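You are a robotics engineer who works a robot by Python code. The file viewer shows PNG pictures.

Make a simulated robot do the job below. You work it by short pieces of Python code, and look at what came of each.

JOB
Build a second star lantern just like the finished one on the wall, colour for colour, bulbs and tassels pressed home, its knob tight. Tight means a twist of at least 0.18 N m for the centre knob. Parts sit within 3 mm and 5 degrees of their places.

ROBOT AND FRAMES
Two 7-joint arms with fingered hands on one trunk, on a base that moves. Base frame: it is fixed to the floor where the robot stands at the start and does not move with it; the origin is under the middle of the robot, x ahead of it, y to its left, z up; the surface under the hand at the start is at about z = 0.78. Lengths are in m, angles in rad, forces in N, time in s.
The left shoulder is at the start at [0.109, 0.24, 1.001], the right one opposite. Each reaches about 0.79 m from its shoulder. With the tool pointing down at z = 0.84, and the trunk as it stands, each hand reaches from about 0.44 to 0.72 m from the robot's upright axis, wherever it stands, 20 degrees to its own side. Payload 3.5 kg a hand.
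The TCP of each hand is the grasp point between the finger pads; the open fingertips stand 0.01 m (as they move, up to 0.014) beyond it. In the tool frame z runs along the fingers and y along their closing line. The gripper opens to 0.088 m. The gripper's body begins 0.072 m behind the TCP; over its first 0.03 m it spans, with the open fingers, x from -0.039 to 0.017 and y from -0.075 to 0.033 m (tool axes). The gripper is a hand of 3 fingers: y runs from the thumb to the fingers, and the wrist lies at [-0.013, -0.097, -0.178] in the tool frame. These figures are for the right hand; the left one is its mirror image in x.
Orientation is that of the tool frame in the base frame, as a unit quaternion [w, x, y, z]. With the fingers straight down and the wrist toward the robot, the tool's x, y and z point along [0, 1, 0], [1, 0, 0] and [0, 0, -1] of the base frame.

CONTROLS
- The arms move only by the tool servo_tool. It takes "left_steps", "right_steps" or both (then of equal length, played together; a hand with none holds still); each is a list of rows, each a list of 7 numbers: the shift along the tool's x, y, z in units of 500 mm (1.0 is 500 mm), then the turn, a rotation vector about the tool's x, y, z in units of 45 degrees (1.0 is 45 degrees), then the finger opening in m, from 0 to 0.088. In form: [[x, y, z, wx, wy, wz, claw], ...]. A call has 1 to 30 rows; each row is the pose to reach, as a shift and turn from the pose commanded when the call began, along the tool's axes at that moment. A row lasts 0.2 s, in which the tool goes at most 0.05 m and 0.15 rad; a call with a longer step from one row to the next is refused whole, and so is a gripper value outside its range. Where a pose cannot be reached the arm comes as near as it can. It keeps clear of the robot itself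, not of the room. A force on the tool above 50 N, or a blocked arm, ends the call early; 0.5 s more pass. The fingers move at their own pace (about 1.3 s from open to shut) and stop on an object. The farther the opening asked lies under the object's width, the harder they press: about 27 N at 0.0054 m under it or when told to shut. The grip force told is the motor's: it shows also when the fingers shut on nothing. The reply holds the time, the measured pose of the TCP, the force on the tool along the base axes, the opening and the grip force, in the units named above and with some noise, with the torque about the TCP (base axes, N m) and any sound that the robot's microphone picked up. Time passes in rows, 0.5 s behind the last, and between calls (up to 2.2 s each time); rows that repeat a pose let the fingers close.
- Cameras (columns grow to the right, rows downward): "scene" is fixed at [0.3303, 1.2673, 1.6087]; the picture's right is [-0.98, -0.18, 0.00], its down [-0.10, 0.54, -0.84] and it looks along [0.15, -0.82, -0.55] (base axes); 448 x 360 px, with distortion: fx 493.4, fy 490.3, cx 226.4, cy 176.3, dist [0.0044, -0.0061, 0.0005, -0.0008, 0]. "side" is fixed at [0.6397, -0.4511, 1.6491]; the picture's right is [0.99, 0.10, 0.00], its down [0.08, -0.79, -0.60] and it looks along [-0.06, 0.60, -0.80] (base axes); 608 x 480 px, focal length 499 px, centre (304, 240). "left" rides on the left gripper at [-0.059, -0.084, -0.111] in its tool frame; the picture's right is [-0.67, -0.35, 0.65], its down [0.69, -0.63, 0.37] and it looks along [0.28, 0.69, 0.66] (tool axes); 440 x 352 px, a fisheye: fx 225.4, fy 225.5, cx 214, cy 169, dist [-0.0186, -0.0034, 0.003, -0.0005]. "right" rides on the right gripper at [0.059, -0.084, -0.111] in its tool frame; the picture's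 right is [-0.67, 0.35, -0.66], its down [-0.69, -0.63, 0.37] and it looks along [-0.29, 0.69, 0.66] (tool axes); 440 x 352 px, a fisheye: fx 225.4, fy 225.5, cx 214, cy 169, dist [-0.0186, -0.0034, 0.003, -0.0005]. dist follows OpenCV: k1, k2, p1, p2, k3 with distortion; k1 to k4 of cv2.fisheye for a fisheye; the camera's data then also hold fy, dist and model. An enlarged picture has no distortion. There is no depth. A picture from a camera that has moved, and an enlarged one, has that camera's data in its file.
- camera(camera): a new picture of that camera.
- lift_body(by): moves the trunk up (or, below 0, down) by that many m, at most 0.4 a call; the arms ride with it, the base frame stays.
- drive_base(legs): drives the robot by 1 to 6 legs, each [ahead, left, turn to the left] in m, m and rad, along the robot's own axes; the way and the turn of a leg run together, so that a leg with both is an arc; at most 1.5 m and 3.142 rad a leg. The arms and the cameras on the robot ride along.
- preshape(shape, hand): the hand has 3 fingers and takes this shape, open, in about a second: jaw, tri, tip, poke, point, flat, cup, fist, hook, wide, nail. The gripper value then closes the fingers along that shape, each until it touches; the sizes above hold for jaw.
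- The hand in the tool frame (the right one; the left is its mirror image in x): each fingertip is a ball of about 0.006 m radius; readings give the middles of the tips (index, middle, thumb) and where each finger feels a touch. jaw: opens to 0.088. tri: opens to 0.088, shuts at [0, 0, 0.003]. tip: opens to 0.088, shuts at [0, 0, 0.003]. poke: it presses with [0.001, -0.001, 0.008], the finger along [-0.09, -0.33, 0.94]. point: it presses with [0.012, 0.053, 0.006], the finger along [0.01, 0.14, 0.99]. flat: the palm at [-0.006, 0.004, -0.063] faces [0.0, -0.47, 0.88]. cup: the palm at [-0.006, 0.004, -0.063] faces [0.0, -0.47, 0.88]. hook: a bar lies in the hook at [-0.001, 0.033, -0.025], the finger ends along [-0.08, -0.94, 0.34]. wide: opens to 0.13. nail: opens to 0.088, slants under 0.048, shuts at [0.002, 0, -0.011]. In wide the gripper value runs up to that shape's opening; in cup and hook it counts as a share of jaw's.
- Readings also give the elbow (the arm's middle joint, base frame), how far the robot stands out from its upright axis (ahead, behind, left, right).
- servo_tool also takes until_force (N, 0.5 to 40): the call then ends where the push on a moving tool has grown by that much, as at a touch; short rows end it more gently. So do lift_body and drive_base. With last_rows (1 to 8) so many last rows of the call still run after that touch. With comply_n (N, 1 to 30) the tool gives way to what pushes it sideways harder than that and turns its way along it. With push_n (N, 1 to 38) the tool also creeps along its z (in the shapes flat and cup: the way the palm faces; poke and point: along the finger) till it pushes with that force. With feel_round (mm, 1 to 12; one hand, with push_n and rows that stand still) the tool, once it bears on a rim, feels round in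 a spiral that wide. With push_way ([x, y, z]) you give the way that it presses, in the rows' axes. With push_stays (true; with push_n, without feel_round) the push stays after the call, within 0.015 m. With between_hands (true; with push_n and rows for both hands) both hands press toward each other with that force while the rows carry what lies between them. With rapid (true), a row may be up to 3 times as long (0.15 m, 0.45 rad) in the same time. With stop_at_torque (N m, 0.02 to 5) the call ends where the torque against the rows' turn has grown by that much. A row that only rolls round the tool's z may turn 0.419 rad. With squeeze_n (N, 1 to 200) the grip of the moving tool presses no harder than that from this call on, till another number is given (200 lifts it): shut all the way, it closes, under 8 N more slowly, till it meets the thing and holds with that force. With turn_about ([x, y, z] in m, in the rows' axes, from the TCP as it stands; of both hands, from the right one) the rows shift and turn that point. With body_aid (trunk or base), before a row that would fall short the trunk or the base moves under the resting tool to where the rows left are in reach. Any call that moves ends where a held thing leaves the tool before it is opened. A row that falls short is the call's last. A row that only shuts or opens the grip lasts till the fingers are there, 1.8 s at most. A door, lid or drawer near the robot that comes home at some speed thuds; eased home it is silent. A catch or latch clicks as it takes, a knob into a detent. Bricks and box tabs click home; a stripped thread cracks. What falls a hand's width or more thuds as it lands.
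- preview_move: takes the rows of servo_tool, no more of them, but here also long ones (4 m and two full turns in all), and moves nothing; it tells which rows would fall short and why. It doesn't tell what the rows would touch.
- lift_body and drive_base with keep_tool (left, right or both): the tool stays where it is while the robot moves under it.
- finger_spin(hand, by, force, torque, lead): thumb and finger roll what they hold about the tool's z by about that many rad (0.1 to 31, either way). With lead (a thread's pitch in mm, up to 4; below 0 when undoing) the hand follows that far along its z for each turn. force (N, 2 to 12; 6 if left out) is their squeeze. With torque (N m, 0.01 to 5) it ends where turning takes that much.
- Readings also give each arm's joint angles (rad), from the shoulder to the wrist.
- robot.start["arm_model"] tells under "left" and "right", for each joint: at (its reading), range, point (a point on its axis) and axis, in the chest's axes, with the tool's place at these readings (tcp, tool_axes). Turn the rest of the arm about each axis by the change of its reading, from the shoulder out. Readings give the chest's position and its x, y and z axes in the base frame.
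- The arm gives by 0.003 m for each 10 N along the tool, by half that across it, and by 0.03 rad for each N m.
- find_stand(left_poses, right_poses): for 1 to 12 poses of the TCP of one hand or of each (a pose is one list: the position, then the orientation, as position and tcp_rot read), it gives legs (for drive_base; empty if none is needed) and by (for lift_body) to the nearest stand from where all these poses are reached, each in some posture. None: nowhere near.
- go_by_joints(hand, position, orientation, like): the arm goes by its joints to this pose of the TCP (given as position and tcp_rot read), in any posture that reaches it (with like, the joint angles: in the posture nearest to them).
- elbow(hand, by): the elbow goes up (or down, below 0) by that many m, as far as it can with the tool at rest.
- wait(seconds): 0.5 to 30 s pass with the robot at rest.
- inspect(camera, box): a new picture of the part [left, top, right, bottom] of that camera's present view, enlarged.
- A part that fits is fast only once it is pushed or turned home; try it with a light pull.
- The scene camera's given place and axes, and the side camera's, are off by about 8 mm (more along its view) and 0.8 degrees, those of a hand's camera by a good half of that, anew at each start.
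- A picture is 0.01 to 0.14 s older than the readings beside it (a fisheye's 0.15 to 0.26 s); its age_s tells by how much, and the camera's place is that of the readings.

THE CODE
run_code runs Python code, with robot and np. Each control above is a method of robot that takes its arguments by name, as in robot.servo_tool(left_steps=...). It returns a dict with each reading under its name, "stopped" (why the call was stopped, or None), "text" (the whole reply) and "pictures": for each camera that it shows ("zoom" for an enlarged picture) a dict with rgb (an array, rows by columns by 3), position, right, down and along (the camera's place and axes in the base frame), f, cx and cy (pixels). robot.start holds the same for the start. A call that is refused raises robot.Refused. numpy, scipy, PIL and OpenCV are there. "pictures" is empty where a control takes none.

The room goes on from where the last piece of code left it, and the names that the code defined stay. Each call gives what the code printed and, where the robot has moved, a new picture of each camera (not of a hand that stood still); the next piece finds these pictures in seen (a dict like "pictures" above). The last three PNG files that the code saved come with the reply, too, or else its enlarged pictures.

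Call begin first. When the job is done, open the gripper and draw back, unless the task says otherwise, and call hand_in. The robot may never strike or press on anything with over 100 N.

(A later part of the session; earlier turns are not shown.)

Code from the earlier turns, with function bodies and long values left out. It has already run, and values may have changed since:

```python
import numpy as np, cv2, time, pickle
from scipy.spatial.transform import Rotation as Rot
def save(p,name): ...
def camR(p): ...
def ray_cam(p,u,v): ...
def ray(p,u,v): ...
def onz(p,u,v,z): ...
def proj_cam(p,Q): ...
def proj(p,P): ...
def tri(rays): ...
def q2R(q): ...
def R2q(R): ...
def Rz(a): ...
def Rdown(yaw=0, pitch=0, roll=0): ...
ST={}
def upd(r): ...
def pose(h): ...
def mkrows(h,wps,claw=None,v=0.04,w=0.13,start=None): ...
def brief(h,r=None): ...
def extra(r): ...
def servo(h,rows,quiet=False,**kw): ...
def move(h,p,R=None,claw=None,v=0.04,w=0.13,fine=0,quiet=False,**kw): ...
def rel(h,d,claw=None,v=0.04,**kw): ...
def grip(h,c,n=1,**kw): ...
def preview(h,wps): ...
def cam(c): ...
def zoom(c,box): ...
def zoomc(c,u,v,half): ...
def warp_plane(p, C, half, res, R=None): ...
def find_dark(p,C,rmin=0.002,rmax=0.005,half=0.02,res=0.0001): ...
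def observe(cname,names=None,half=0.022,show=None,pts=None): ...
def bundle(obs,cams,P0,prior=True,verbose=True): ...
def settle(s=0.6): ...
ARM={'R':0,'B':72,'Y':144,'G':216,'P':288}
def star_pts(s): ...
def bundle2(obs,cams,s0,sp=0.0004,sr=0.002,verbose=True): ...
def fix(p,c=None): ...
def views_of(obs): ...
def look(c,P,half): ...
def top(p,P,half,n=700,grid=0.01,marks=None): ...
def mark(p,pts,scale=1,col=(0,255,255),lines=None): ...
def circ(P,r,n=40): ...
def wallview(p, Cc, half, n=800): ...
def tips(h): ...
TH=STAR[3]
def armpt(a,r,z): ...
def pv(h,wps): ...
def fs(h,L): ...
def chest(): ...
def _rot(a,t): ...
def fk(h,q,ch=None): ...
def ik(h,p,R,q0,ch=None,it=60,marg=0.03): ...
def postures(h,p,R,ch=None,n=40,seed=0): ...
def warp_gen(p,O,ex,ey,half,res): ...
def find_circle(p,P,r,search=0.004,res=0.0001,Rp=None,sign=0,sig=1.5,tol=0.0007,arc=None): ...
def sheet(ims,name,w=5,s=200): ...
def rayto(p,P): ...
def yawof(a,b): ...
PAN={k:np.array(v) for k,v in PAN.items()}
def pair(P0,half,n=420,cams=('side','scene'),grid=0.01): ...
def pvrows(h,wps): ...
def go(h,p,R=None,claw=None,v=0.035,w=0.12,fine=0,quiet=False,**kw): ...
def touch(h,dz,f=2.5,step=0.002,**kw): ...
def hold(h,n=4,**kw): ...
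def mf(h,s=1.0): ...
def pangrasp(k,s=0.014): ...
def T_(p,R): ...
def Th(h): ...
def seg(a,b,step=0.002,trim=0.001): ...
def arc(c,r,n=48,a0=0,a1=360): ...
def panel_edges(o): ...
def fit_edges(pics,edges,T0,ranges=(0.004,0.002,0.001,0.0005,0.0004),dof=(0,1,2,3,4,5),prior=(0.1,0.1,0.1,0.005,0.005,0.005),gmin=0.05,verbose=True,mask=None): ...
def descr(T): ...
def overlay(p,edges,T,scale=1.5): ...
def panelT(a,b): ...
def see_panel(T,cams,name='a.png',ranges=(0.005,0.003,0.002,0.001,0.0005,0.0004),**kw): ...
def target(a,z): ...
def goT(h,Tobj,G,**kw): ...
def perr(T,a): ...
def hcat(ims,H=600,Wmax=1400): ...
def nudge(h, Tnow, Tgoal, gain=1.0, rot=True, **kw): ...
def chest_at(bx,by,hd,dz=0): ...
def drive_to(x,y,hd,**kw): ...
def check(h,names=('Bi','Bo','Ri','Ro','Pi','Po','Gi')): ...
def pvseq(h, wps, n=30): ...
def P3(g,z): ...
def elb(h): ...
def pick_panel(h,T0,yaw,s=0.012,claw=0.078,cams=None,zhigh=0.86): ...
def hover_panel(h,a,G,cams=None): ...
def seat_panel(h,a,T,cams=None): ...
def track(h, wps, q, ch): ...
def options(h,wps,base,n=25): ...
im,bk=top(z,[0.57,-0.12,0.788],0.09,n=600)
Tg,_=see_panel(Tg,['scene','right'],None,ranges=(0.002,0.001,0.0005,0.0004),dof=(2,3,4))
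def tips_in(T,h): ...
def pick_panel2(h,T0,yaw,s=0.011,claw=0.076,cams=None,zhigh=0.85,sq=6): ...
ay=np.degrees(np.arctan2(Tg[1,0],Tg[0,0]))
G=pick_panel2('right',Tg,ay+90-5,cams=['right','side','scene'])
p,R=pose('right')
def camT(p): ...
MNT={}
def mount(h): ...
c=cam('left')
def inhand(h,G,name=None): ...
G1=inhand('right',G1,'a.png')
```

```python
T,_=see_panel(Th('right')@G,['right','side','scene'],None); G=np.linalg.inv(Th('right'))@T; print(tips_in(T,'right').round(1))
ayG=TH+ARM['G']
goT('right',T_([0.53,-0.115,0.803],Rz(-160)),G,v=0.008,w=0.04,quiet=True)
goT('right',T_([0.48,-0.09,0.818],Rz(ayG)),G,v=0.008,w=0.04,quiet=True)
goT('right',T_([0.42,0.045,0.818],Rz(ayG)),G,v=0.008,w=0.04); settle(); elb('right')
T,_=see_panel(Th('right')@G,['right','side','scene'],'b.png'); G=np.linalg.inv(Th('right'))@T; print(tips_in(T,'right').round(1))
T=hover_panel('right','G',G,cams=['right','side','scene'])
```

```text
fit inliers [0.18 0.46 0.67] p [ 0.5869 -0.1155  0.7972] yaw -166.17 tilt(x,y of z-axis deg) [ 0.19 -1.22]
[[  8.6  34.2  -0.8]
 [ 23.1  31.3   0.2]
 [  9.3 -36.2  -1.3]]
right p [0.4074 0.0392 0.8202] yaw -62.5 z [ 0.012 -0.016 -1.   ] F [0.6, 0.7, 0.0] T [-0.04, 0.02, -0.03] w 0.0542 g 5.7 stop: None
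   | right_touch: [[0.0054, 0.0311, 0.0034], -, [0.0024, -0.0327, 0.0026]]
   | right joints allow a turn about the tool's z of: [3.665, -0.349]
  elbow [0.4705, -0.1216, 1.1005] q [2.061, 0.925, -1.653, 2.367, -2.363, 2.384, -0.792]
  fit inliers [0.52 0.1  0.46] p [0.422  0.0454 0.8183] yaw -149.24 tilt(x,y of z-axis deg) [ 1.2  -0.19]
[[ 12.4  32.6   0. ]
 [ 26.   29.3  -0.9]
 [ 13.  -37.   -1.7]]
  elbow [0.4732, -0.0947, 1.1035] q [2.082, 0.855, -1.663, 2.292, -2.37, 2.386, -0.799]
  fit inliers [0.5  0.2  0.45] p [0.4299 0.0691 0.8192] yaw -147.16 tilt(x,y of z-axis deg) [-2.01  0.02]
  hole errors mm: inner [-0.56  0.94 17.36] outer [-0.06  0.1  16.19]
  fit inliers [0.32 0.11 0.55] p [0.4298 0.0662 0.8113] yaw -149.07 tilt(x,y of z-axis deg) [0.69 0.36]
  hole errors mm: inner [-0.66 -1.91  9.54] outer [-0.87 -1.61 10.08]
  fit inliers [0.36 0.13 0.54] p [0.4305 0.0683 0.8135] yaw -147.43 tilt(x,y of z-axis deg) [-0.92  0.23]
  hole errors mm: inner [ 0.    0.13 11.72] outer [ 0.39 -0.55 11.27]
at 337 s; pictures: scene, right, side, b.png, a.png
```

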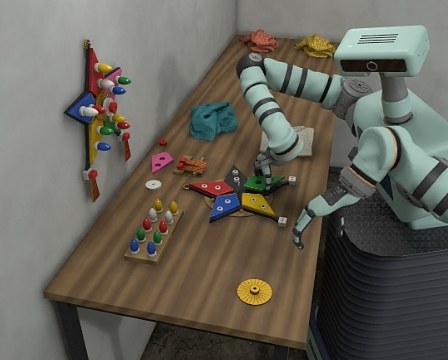

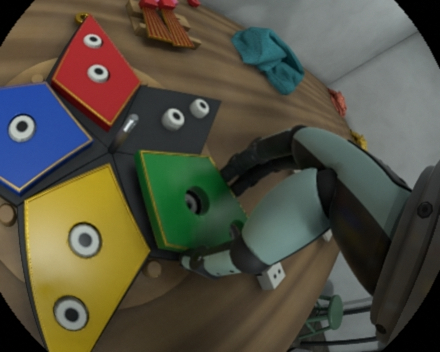

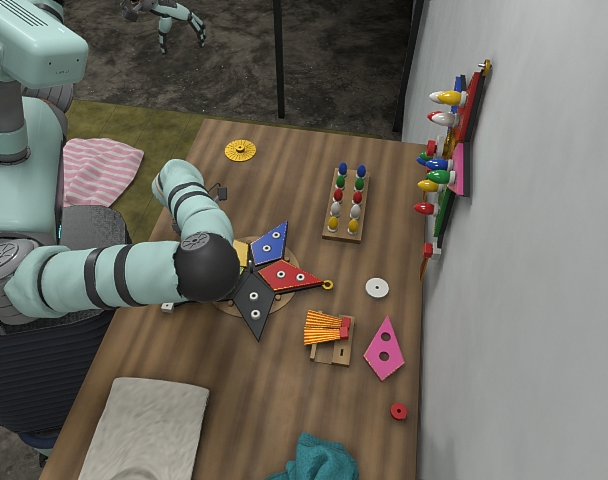

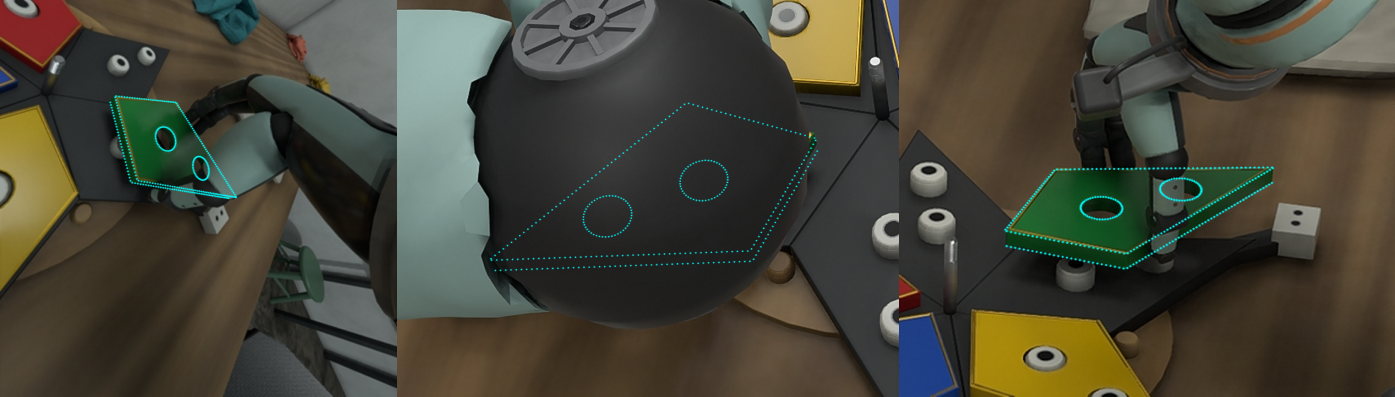

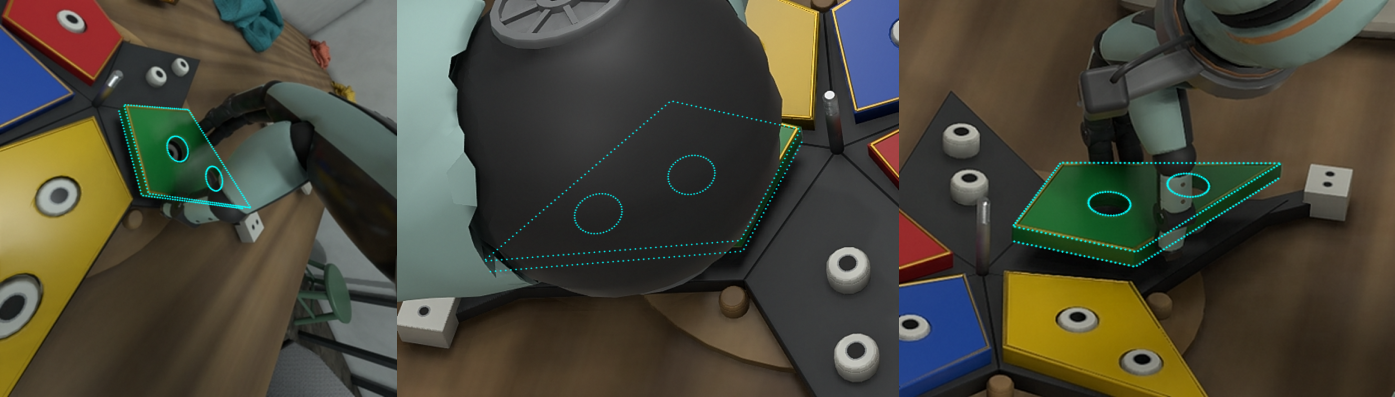

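```python
T=seat_panel('right','G',T,cams=['right','scene'])
if T[2,3]<0.8012:
    grip('right',0.068); rel('right',[0,0,0.02],v=0.008); rel('right',[0,0,0.07],v=0.03,quiet=True)
    go('right',[0.56,-0.12,0.92],Rdown(-20),quiet=True); settle()
    T,pics=see_panel(target('G',0.7997),['side','scene'],'a.png',ranges=(0.002,0.001,0.0005,0.0004)); perr(T,'G')
```

```text
hole errors mm: inner [ 0.    0.13 11.72] outer [ 0.39 -0.55 11.27]
right p [0.4163 0.0612 0.8014] yaw -62.2 z [ 0.016 -0.017 -1.   ] F [0.6, -0.2, 1.7] T [0.05, 0.04, 0.01] w 0.0513 g 6.1 stop: None
   | right_touch: [[0.0044, 0.0303, 0.0029], [-0.0069, 0.0265, 0.0032], [0.0004, -0.0308, 0.0024]]
   | right joints allow a turn about the tool's z of: [3.84, -0.698]
[ 0.44 -0.3   1.43]
  fit inliers [0.32 0.49] p [0.431  0.0685 0.7994] yaw -148.98 tilt(x,y of z-axis deg) [ 0.29 -0.23]
  hole errors mm: inner [ 0.5   0.37 -2.39] outer [ 0.32  0.6  -2.3 ]
right p [0.4163 0.0612 0.801 ] yaw -62.3 z [ 0.016 -0.017 -1.   ] F [0.2, -0.4, -0.2] T [-0.04, 0.04, 0.02] w 0.0685 g 0.1 stop: None
   | left_mean force: [-0.11, 0.02, -0.29]
   | right_mean force: [-0.16, -0.18, 0.74]
   | right joints allow a turn about the tool's z of: [3.84, -0.698]
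right p [0.4176 0.0618 0.8218] yaw -62.3 z [ 0.016 -0.017 -1.   ] F [0.6, 0.4, -1.4] T [0.0, 0.02, 0.0] w 0.0674 g 0.0 stop: None
   | right joints allow a turn about the tool's z of: [3.84, -0.698]
  fit inliers [0.3  0.65] p [0.431  0.0691 0.7993] yaw -147.96 tilt(x,y of z-axis deg) [ 0.27 -1.6 ]
  hole errors mm: inner [ 0.45  0.94 -2.48] outer [ 0.64  0.57 -2.91]
at 347 s; pictures: scene, right, side, b.png, a.png
```

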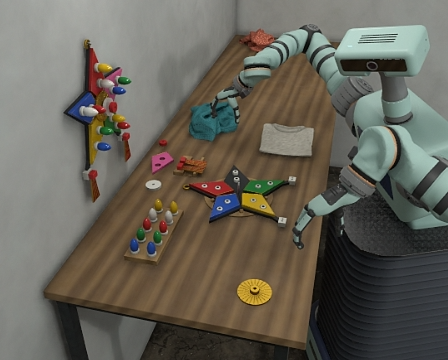

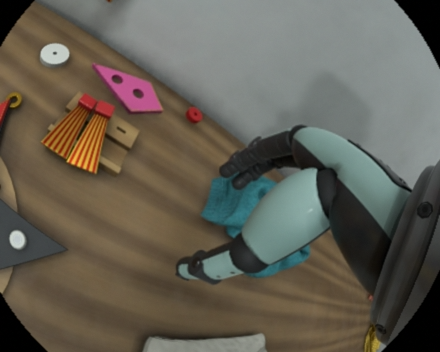

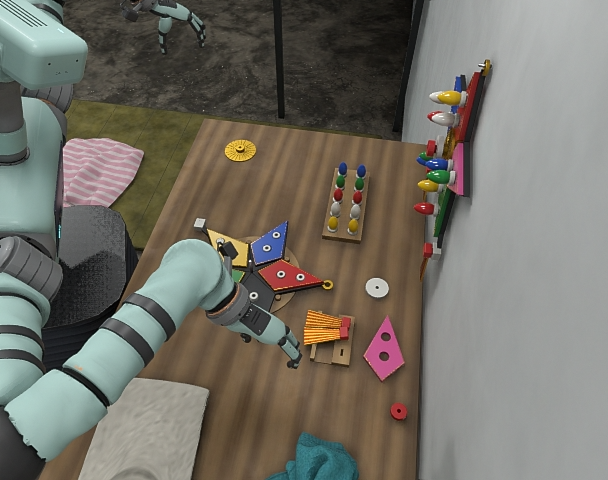

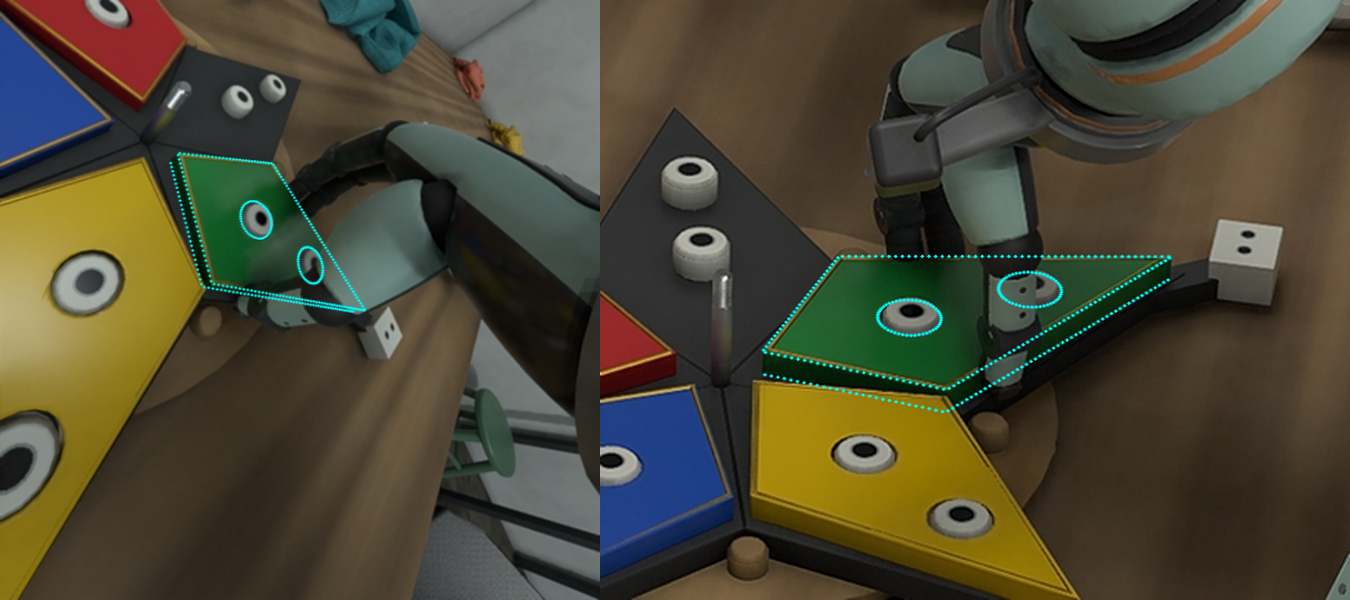

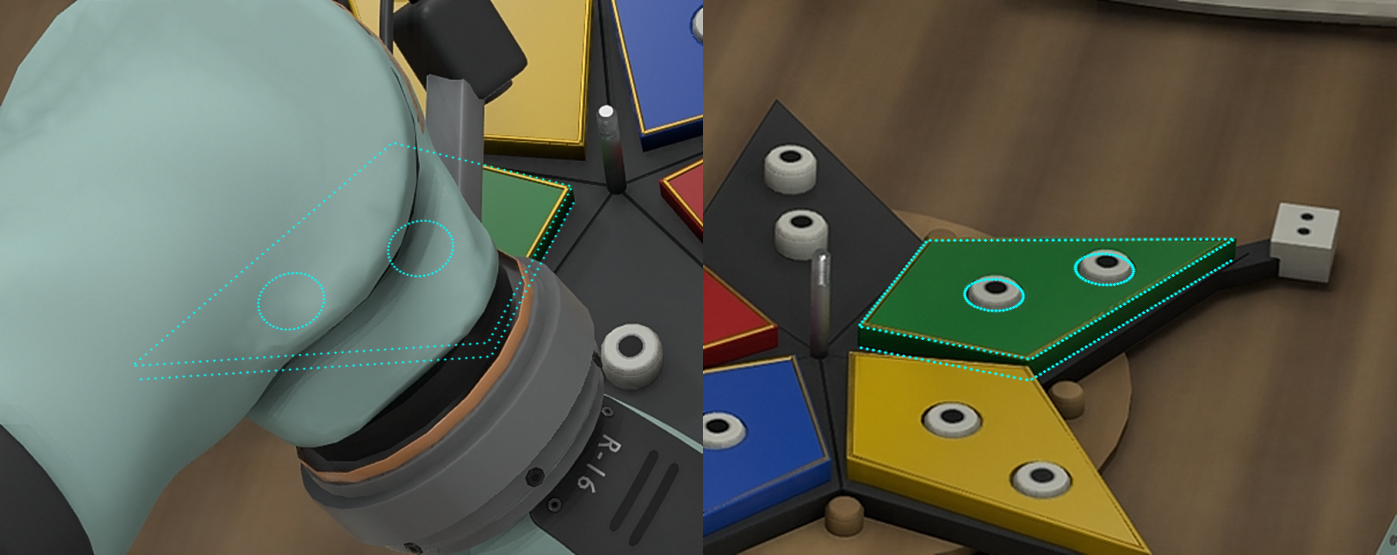

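```python
Tp=panelT(*PAN['P']); gp=(Tp@np.array([0.0028,0.001,0,1]))[:3]; yp=85.1-63.8
Tf=target('P',0.7997); gf=(Tf@np.array([0.0028,0.001,0,1]))[:3]; yf=TH+ARM['P']-360-63.8; print(gp,yp,gf,yf)
seq=[([0.68,-0.08,0.88],Rdown(yp)),(P3(gp,0.84),Rdown(yp)),(P3(gp,0.79),Rdown(yp)),(P3(gp,0.825),Rdown(yp)),([0.66,-0.13,0.825],Rdown(0)),([0.58,-0.13,0.825],Rdown(-70)),([0.52,-0.08,0.825],Rdown(yf)),(P3(gf,0.825),Rdown(yf)),(P3(gf,0.805),Rdown(yf))]
print(pvseq('right',seq))
Q=track('right',[pose('right')]+seq,np.array(ST['right_joint angles']),chest())
if Q is not None:
    for q in Q[::4]: print(q.round(2),fk('right',q)[2][3].round(2))
```

```text
[ 0.7533 -0.0536  0.788 ] 21.299999999999997 [0.4994 0.0377 0.7997] -140.35715450686024
(23 rows) every row is in reach
[ 2.34  1.82 -1.93  2.2  -2.37  1.51 -2.19] [ 0.33 -0.34  1.12]
[ 2.11  1.49 -1.95  1.59 -1.78  0.8  -2.79] [ 0.41 -0.28  1.11]
[ 2.08  1.46 -2.03  1.59 -1.9   0.74 -2.54] [ 0.41 -0.27  1.11]
[ 2.21  1.64 -2.12  2.01 -2.45  1.29 -1.84] [ 0.37 -0.31  1.12]
[ 2.25  1.49 -2.13  2.04 -2.44  1.84 -1.39] [ 0.4  -0.28  1.13]
[ 2.18  1.33 -2.03  1.89 -2.19  2.16 -0.97] [ 0.43 -0.24  1.12]
[ 2.01  1.32 -1.83  1.77 -1.9   2.27 -0.43] [ 0.44 -0.24  1.1 ]
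[ 1.93  0.99 -1.68  1.65 -1.8   2.22 -0.17] [ 0.47 -0.15  1.07]
at 347 s; pictures: scene, side
```

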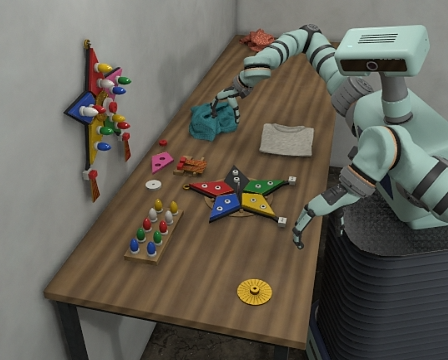

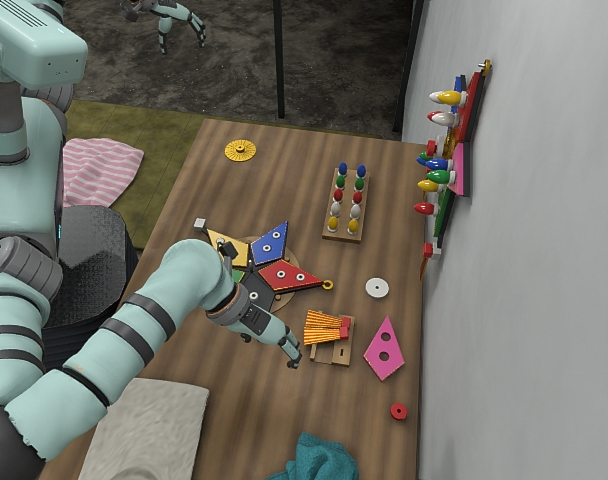

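```python
go('right',[0.68,-0.08,0.88],Rdown(yp),claw=0.082,quiet=True); elb('right')
go('right',P3(gp,0.84),Rdown(yp),v=0.02,quiet=True)
go('right',P3(gp,0.802),Rdown(yp),v=0.012,fine=1); elb('right')
touch('right',0.015,f=2.5,step=0.0015); settle()
print(tips_in(Tp,'right').round(1))
save(hcat([mark(look(c,gp,0.07),list(tips('right'))) for c in ('side','scene','right')]),'a.png')
```

```text
elbow [0.3787, -0.31, 1.1194] q [2.129, 1.639, -1.895, 1.778, -1.89, 0.901, -2.759]
right p [ 0.7536 -0.0552  0.8033] yaw 21.3 z [ 0.009 -0.001 -1.   ] F [0.3, -0.7, -0.2] T [-0.01, -0.03, 0.0] w 0.0828 g 0.0 stop: None
   | right joints allow a turn about the tool's z of: [1.92, 0.0]
  elbow [0.437, -0.2493, 1.084] q [1.908, 1.347, -1.876, 1.41, -1.749, 0.672, -2.786]
right p [ 0.7543 -0.0544  0.7885] yaw 21.3 z [ 0.009 -0.001 -1.   ] F [-0.6, -0.1, 0.9] T [-0.02, -0.04, -0.09] w 0.0827 g 0.1 stop: None
   | right_touch: [-, [-0.0079, 0.0479, 0.0096], -]
   | right joints allow a turn about the tool's z of: [1.92, 0.0]
[[ 28.2 -39.8  -2.2]
 [ 15.3 -46.7  -1.8]
 [-19.3  43.7  -1.9]]
at 355 s; pictures: scene, right, side, a.png
```

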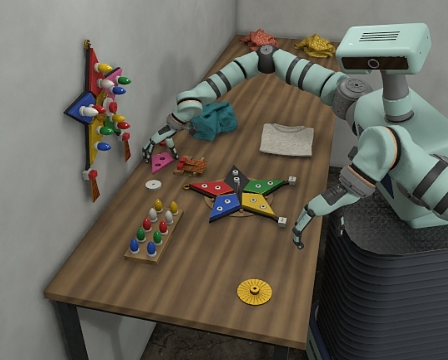

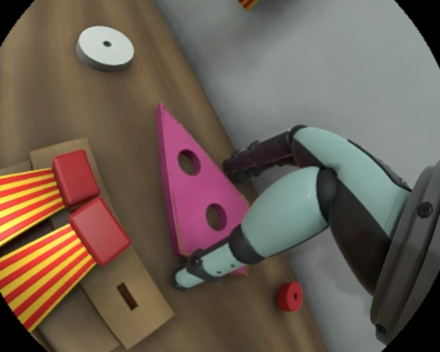

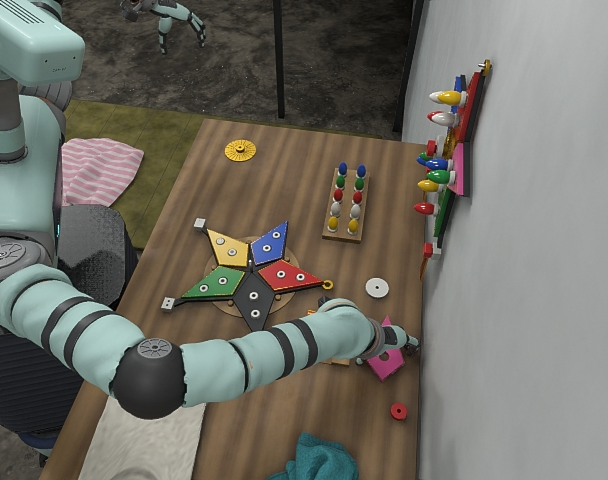

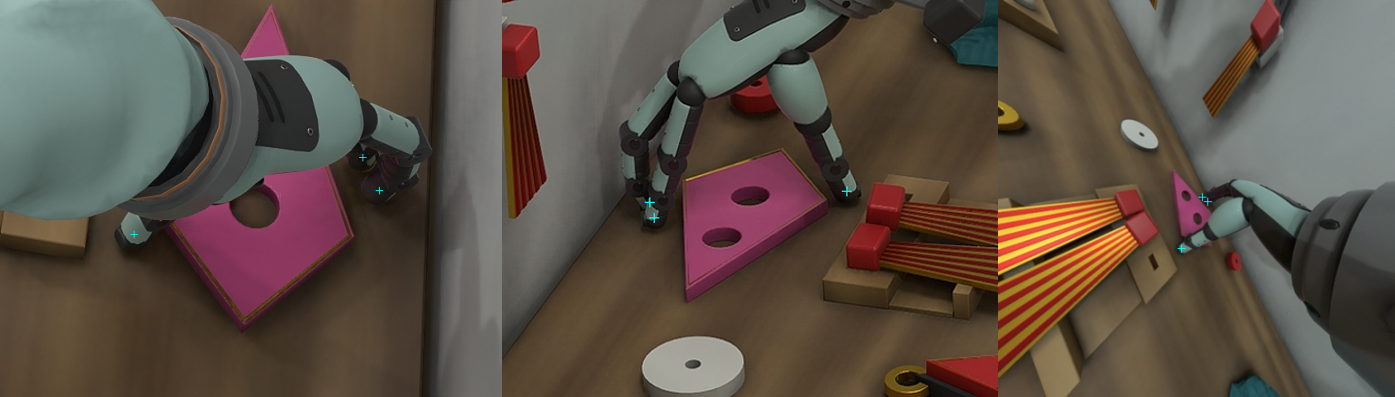

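```python
h='right'; cams=['right','side','scene']
grip(h,0.05,squeeze_n=2,quiet=True); hold(h,2); print(tips_in(Tp,h).round(1))
hold(h,6,push_n=4)
grip(h,0.05,3,squeeze_n=7); print(tips_in(Tp,h).round(1))
T1,_=see_panel(Tp,cams,'a.png',ranges=(0.005,0.003,0.002,0.001,0.0005,0.0004))
G=np.linalg.inv(Th(h))@T1
rel(h,[0,0,0.012],v=0.003); settle()
T2,_=see_panel(Th(h)@G,cams,'b.png'); print(tips_in(T2,h).round(1)); G=np.linalg.inv(Th(h))@T2
p,R=pose(h)
for i in range(2):
    servo(h,mkrows(h,[(p+[0.0,-0.02,0.002],Rz(-6)@R),(p+[0,0.015,0.002],R),(p,R)],v=0.012,w=0.05)); settle()
    T2,_=see_panel(Th(h)@G,cams,'b.png'); print(tips_in(T2,h).round(1)); G=np.linalg.inv(Th(h))@T2
```

```text
right p [ 0.7541 -0.0543  0.7889] yaw 21.3 z [ 0.009 -0.001 -1.   ] F [-0.8, -0.6, 1.5] T [-0.03, -0.07, -0.04] w 0.066 g 2.1 stop: None
   | left_mean force: [0.21, 0.09, 0.0]
   | right_mean force: [-0.43, -0.39, 1.3]
   | right_touch: [[0.0059, 0.0336, 0.0038], [-0.007, 0.0349, 0.0082], [0.0013, -0.0348, 0.002]]
   | right joints allow a turn about the tool's z of: [1.92, 0.0]
[[ 23.6 -32.2  -2.4]
 [ 10.7 -36.1  -1.9]
 [-15.3  35.9  -2.6]]
right p [ 0.7536 -0.0542  0.79  ] yaw 21.4 z [ 0.011 -0.002 -1.   ] F [0.2, -1.4, 4.4] T [0.04, -0.05, -0.04] w 0.0664 g 1.7 stop: None
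   | left_mean force: [0.05, -0.15, 0.03]
   | right_mean force: [-0.46, -0.73, 3.46]
   | right_touch: [[0.0063, 0.0334, 0.0029], [-0.0068, 0.0372, 0.0092], [0.0015, -0.0382, 0.0054]]
   | right joints allow a turn about the tool's z of: [1.92, 0.0]
right p [ 0.7534 -0.0539  0.79  ] yaw 21.3 z [ 0.009 -0.001 -1.   ] F [0.5, 0.4, 2.9] T [-0.01, -0.08, 0.01] w 0.0646 g 7.7 stop: None
   | left_mean force: [-0.17, -0.19, -0.28]
   | right_mean force: [0.35, -0.68, 3.73]
   | right_touch: [[0.0056, 0.0329, 0.0036], [-0.0078, 0.0347, 0.0064], [0.0008, -0.0359, 0.0042]]
   | right joints allow a turn about the tool's z of: [1.92, 0.0]
[[ 23.9 -30.3  -1.6]
 [ 11.  -35.4  -0.8]
 [-14.   35.9  -1.6]]
  fit inliers [0.4  0.55 0.73] p [ 0.7537 -0.0555  0.7883] yaw 84.92 tilt(x,y of z-axis deg) [0.92 0.38]
right p [ 0.7543 -0.0532  0.7999] yaw 21.3 z [ 0.008 -0.003 -1.   ] F [-0.1, 0.5, 0.1] T [-0.02, -0.03, -0.02] w 0.0646 g 7.2 stop: None
   | right_touch: [[0.0055, 0.0329, 0.0035], [-0.0089, 0.0318, 0.0031], [0.0011, -0.0351, 0.0035]]
   | right joints allow a turn about the tool's z of: [1.92, 0.0]
  fit inliers [0.51 0.4  0.65] p [ 0.7538 -0.0558  0.7991] yaw 84.86 tilt(x,y of z-axis deg) [0.53 1.22]
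[[ 24.  -31.6  -1.9]
 [ 11.1 -36.8  -1.3]
 [-14.3  34.3  -3.1]]
right p [ 0.7542 -0.0544  0.7994] yaw 20.9 z [ 0.01  0.   -1.  ] F [-0.1, -0.1, -0.7] T [-0.02, -0.01, -0.01] w 0.0656 g 6.9 stop: None
   | right_touch: [[0.0049, 0.0331, 0.0035], [-0.009, 0.0322, 0.0026], [0.0012, -0.0349, 0.0032]]
   | right joints allow a turn about the tool's z of: [1.92, 0.0]
  fit inliers [0.53 0.52 0.69] p [ 0.7536 -0.056   0.7992] yaw 83.45 tilt(x,y of z-axis deg) [0.44 0.17]
[[ 23.  -31.8  -2.3]
 [ 10.4 -37.2  -3.1]
 [-15.7  34.   -4.2]]
right p [ 0.7537 -0.0518  0.7999] yaw 21.6 z [ 0.003 -0.002 -1.   ] F [-0.6, 0.7, 0.7] T [0.01, -0.02, 0.01] w 0.0637 g 7.0 stop: None
   | right_touch: [[0.0051, 0.0334, 0.0031], [-0.0091, 0.0319, 0.0032], [0.0, -0.0354, 0.0027]]
   | right joints allow a turn about the tool's z of: [1.92, 0.0]
  fit inliers [0.3  0.49 0.63] p [ 0.7542 -0.0539  0.7985] yaw 84.49 tilt(x,y of z-axis deg) [ 1.2  -0.44]
[[ 23.4 -30.7  -0.6]
 [ 10.7 -36.   -1.1]
 [-16.9  35.2  -2.5]]
at 366 s; pictures: scene, right, side, a.png, b.png
```

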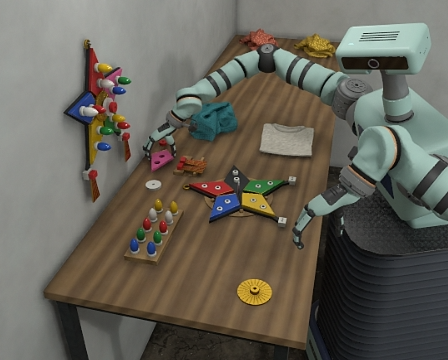

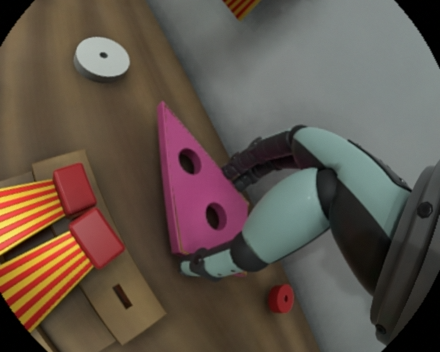

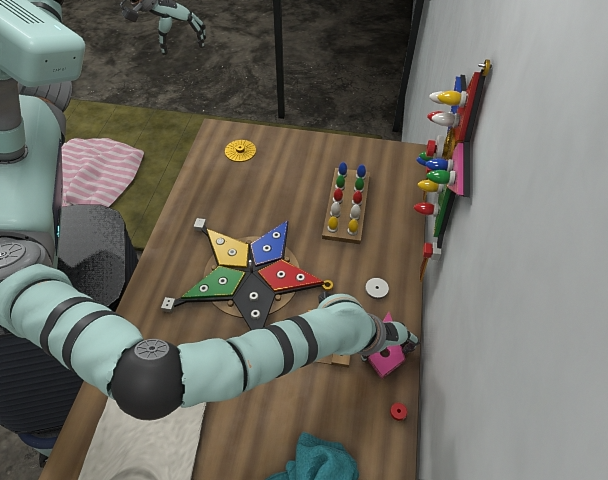

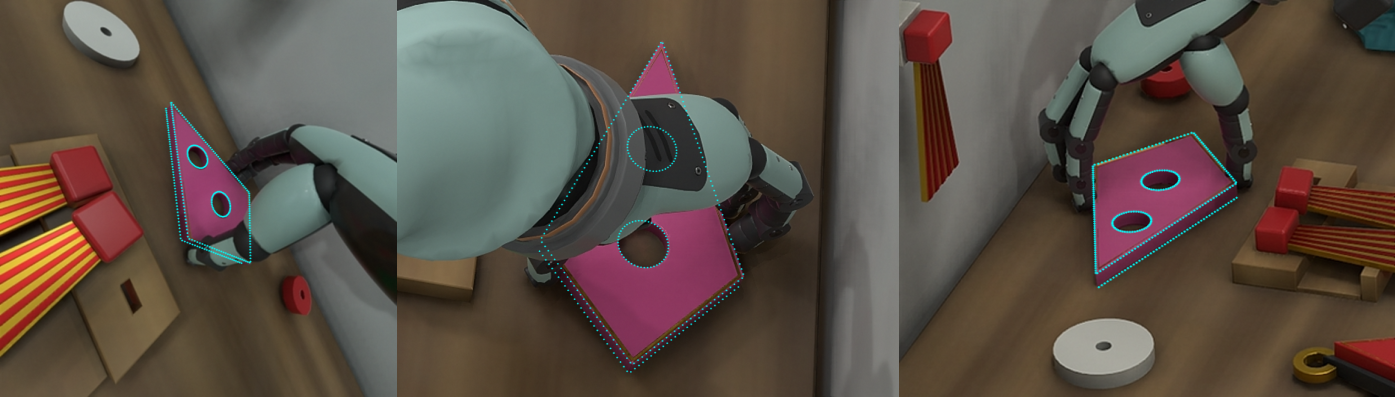

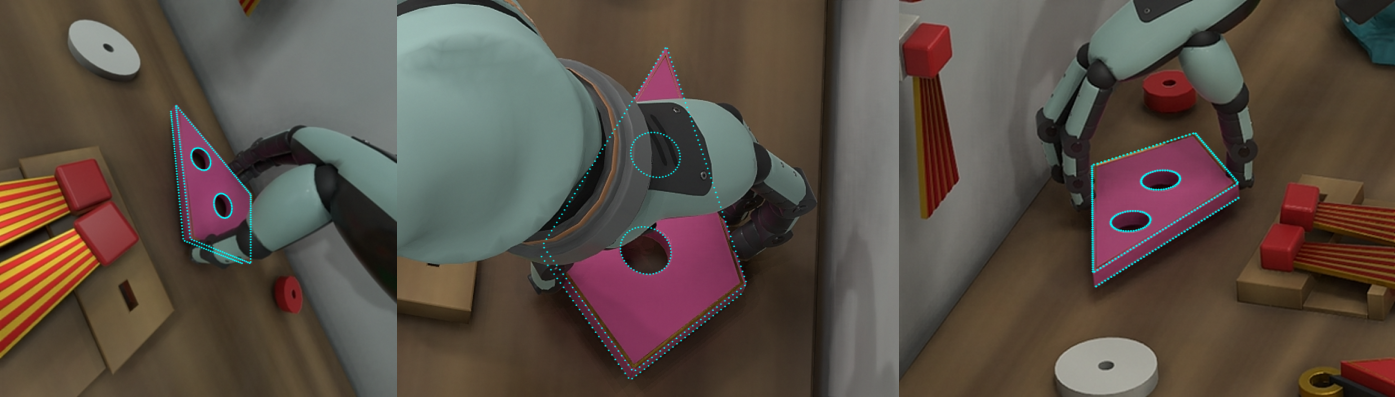

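```python
rel(h,[0,0,0.022],v=0.006,quiet=True)
go(h,[0.67,-0.135,0.823],Rdown(5),v=0.01,w=0.05)
go(h,[0.59,-0.135,0.823],Rdown(-70),v=0.01,w=0.06); elb(h)
go(h,[0.53,-0.09,0.823],Rdown(yf),v=0.01,w=0.06); elb(h); settle()
T2,_=see_panel(Th(h)@G,cams,'b.png'); print(tips_in(T2,h).round(1)); G=np.linalg.inv(Th(h))@T2
goT(h,T_(armpt('P',0.08,0.820),Rz(TH+ARM['P'])),G,v=0.01,w=0.05,quiet=True)
T=hover_panel(h,'P',G,cams=cams)
```

```text
right p [ 0.6685 -0.1357  0.8251] yaw 4.8 z [-0.001 -0.001 -1.   ] F [-0.5, 1.0, -0.5] T [0.02, -0.01, 0.02] w 0.0649 g 6.9 stop: None
   | right_touch: [[0.0044, 0.0328, 0.0034], [-0.0089, 0.0316, 0.0033], [0.0007, -0.0353, 0.0023]]
   | right joints allow a turn about the tool's z of: [5.76, -0.349]
right p [ 0.5911 -0.1355  0.8221] yaw -69.6 z [ 0.  0. -1.] F [-0.3, 0.8, -0.6] T [-0.03, -0.01, 0.02] w 0.0648 g 7.2 stop: None
   | right_touch: [[0.005, 0.0331, 0.0039], [-0.009, 0.0311, 0.0033], [0.0008, -0.0349, 0.0029]]
   | right joints allow a turn about the tool's z of: [4.363, -1.745]
  elbow [0.4096, -0.2766, 1.116] q [2.093, 1.494, -1.955, 1.998, -2.487, 2.004, -1.365]
right p [ 0.5298 -0.0889  0.8229] yaw -140.3 z [ 0.005  0.002 -1.   ] F [1.8, -0.7, -0.3] T [0.02, 0.0, 0.0] w 0.0614 g 6.7 stop: None
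   | right_touch: [[0.005, 0.033, 0.0027], [-0.0088, 0.031, 0.003], [0.0003, -0.0346, 0.0017]]
   | right joints allow a turn about the tool's z of: [2.793, -3.142]
  elbow [0.4372, -0.2471, 1.0823] q [1.887, 1.353, -1.676, 1.758, -2.04, 2.377, -0.51]
  fit inliers [0.61 0.25 0.68] p [ 0.5292 -0.0885  0.822 ] yaw -78.11 tilt(x,y of z-axis deg) [ 0.92 -3.07]
[[ 21.6 -30.3  -2.5]
 [  8.9 -36.2  -2. ]
 [-19.1  35.2  -0.9]]
  elbow [0.4757, -0.1521, 1.0631] q [1.878, 0.995, -1.555, 1.677, -1.972, 2.407, -0.208]
  fit inliers [0.53 0.46 0.6 ] p [0.498  0.0398 0.8186] yaw -77.12 tilt(x,y of z-axis deg) [-0.59 -0.02]
  hole errors mm: inner [ 0.23 -0.36 16.78] outer [-0.15 -0.48 16.87]
  fit inliers [0.13 0.46 0.48] p [0.4977 0.0399 0.8142] yaw -76.87 tilt(x,y of z-axis deg) [-0.63 -0.52]
  hole errors mm: inner [-0.11 -0.34 12.41] outer [-0.32 -0.42 12.16]
at 386 s; pictures: scene, right, side, b.png, a.png
```

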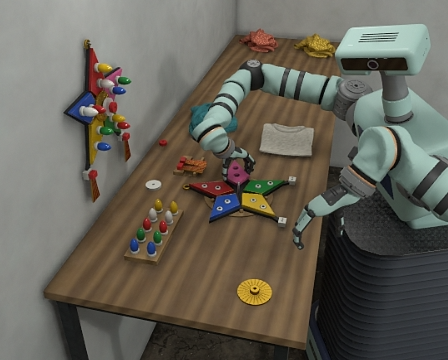

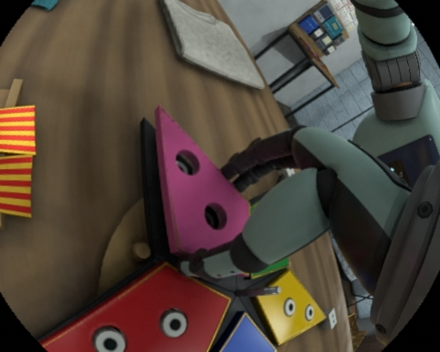

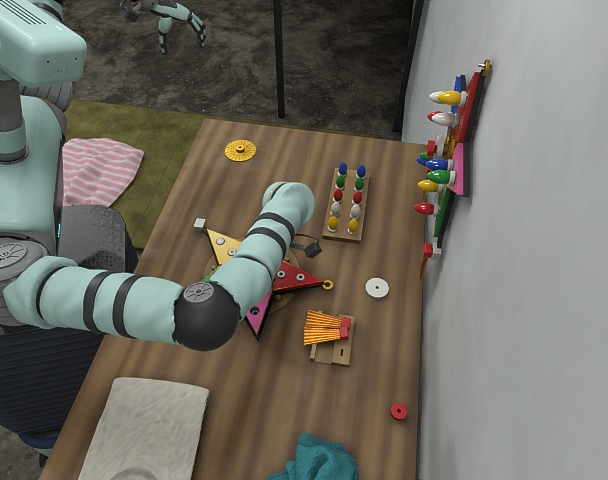

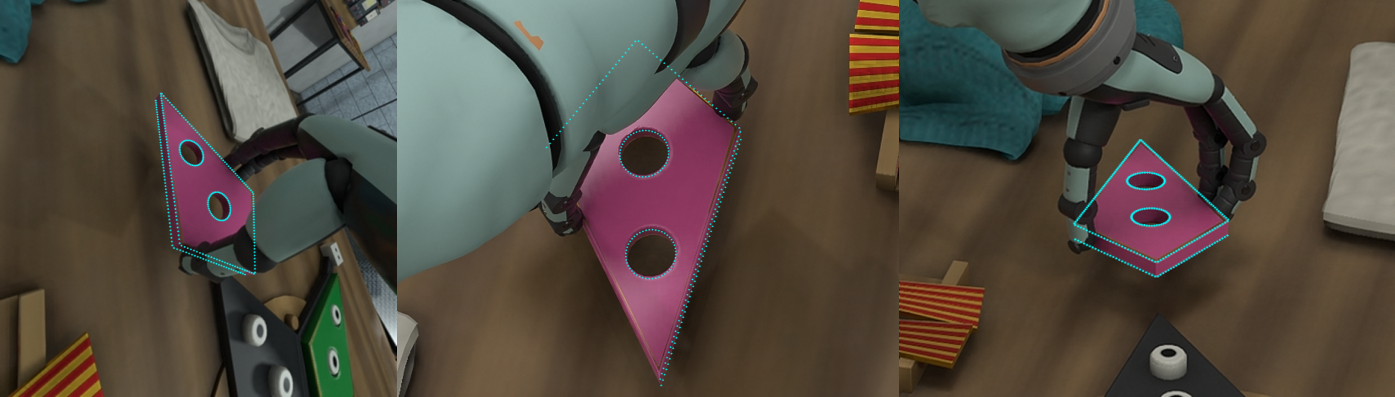

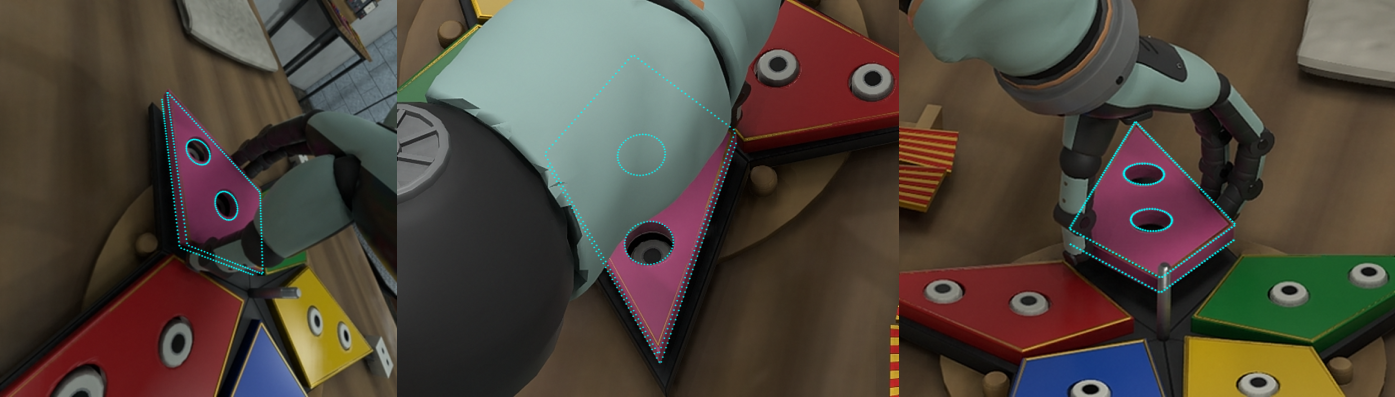

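```python
G=np.linalg.inv(Th(h))@T; p,R=pose(h)
servo(h,mkrows(h,[(p+[0,0,-0.015],R)],v=0.0015),until_force=2.5); settle()
T,_=see_panel(Th(h)@G,cams,'a.png',ranges=(0.003,0.002,0.001,0.0005,0.0004)); perr(T,'P')
```

```text
right p [0.4984 0.0388 0.8099] yaw -139.5 z [ 0.012 -0.052 -0.999] F [-0.5, -0.6, 1.2] T [0.06, -0.02, -0.01] w 0.0632 g 7.5 stop: stopped in row 6 (right hand): the force on the tool changed by as much as was asked; the commanded pose now lies on the row's line, as far along as the tool got
   | right_touch: [[0.0053, 0.0323, 0.0037], [-0.0089, 0.0312, 0.0025], [0.0006, -0.0361, 0.0042]]
   | right joints allow a turn about the tool's z of: [2.967, -3.665]
   | stopped in row 6 (right hand): the force on the tool changed by as much as was asked; the commanded pose now lies on the row's line, as far along as the tool got
  fit inliers [0.32 0.57 0.57] p [0.498  0.0402 0.8092] yaw -76.59 tilt(x,y of z-axis deg) [-0.26 -0.16]
  hole errors mm: inner [0.24 0.01 7.43] outer [ 0.22 -0.03  7.36]
at 389 s; pictures: scene, right, side, a.png
```

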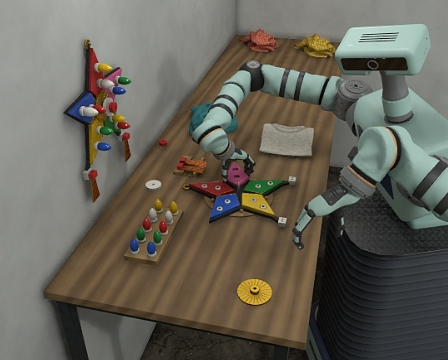

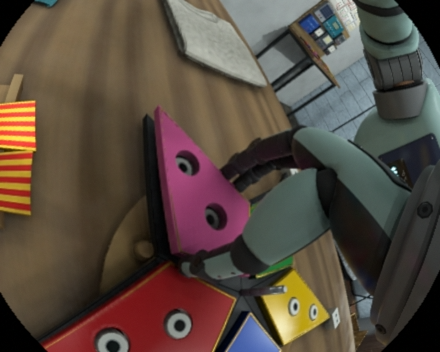

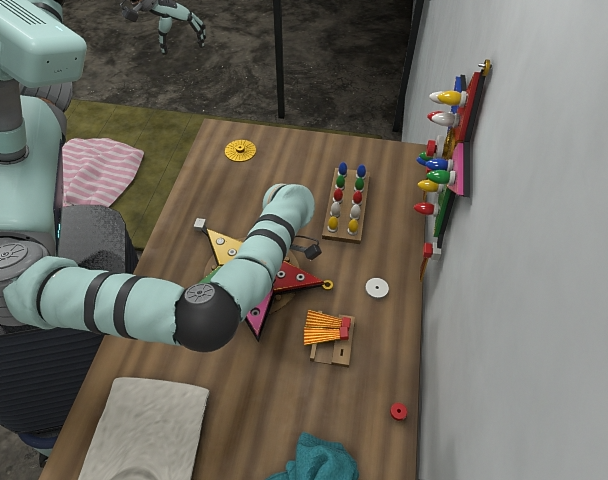

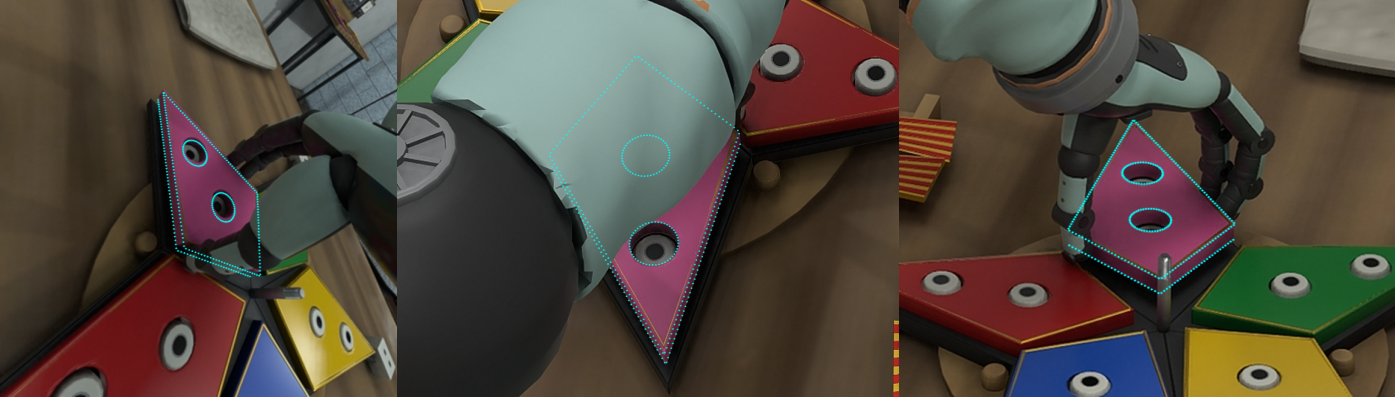

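```python
grip(h,0.074); settle()
rel(h,[0,0,0.02],v=0.008,quiet=True); rel(h,[0,0,0.07],v=0.03,quiet=True)
go(h,[0.55,-0.12,0.93],Rdown(-70),quiet=True); go(h,[0.55,-0.25,0.95],Rdown(0),quiet=True); settle()
for a in 'RBYGP':
    T,pics=see_panel(target(a,0.7997),['side','scene'],None,ranges=(0.002,0.001,0.0005,0.0004)); perr(T,a)
save(hcat([look(c,[0.483,0.1,0.80],0.15)['rgb'] for c in('side','scene')]),'a.png')
```

```text
right p [0.4984 0.0388 0.8097] yaw -139.5 z [ 0.013 -0.052 -0.999] F [-0.1, -0.2, -0.4] T [0.03, -0.02, 0.03] w 0.0731 g 0.1 stop: None
   | left_mean force: [0.11, 0.02, -0.16]
   | right_mean force: [-0.22, -0.15, 0.29]
   | right joints allow a turn about the tool's z of: [2.967, -3.665]
  !! off target 0.0036891733491393884 0.39441114218250034
  fit inliers [0.73 0.68] p [0.5445 0.0954 0.8   ] yaw -4.57 tilt(x,y of z-axis deg) [ 0.09 -0.19]
  hole errors mm: inner [-0.6  -0.14 -1.76] outer [-0.57 -0.16 -1.83]
  fit inliers [0.62 0.72] p [0.5078 0.1581 0.7998] yaw 67.10 tilt(x,y of z-axis deg) [0.26 0.01]
  hole errors mm: inner [ 0.63  0.39 -1.98] outer [ 0.86  0.32 -2.05]
  fit inliers [0.83 0.84] p [0.4366 0.1405 0.7998] yaw 138.94 tilt(x,y of z-axis deg) [-0.08 -0.02]
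  hole errors mm: inner [ 0.28 -0.24 -1.98] outer [ 0.48  0.05 -2.01]
  fit inliers [0.74 0.62] p [0.4309 0.0697 0.8002] yaw -148.66 tilt(x,y of z-axis deg) [ 0.13 -0.36]
  hole errors mm: inner [ 0.36  1.56 -1.59] outer [ 0.3   1.61 -1.65]
  fit inliers [0.87 0.74] p [0.4977 0.04   0.7998] yaw -76.52 tilt(x,y of z-axis deg) [0.22 0.33]
  hole errors mm: inner [-0.04 -0.21 -2.02] outer [-0.01 -0.23 -1.84]
at 399 s; pictures: scene, right, side, a.png
```

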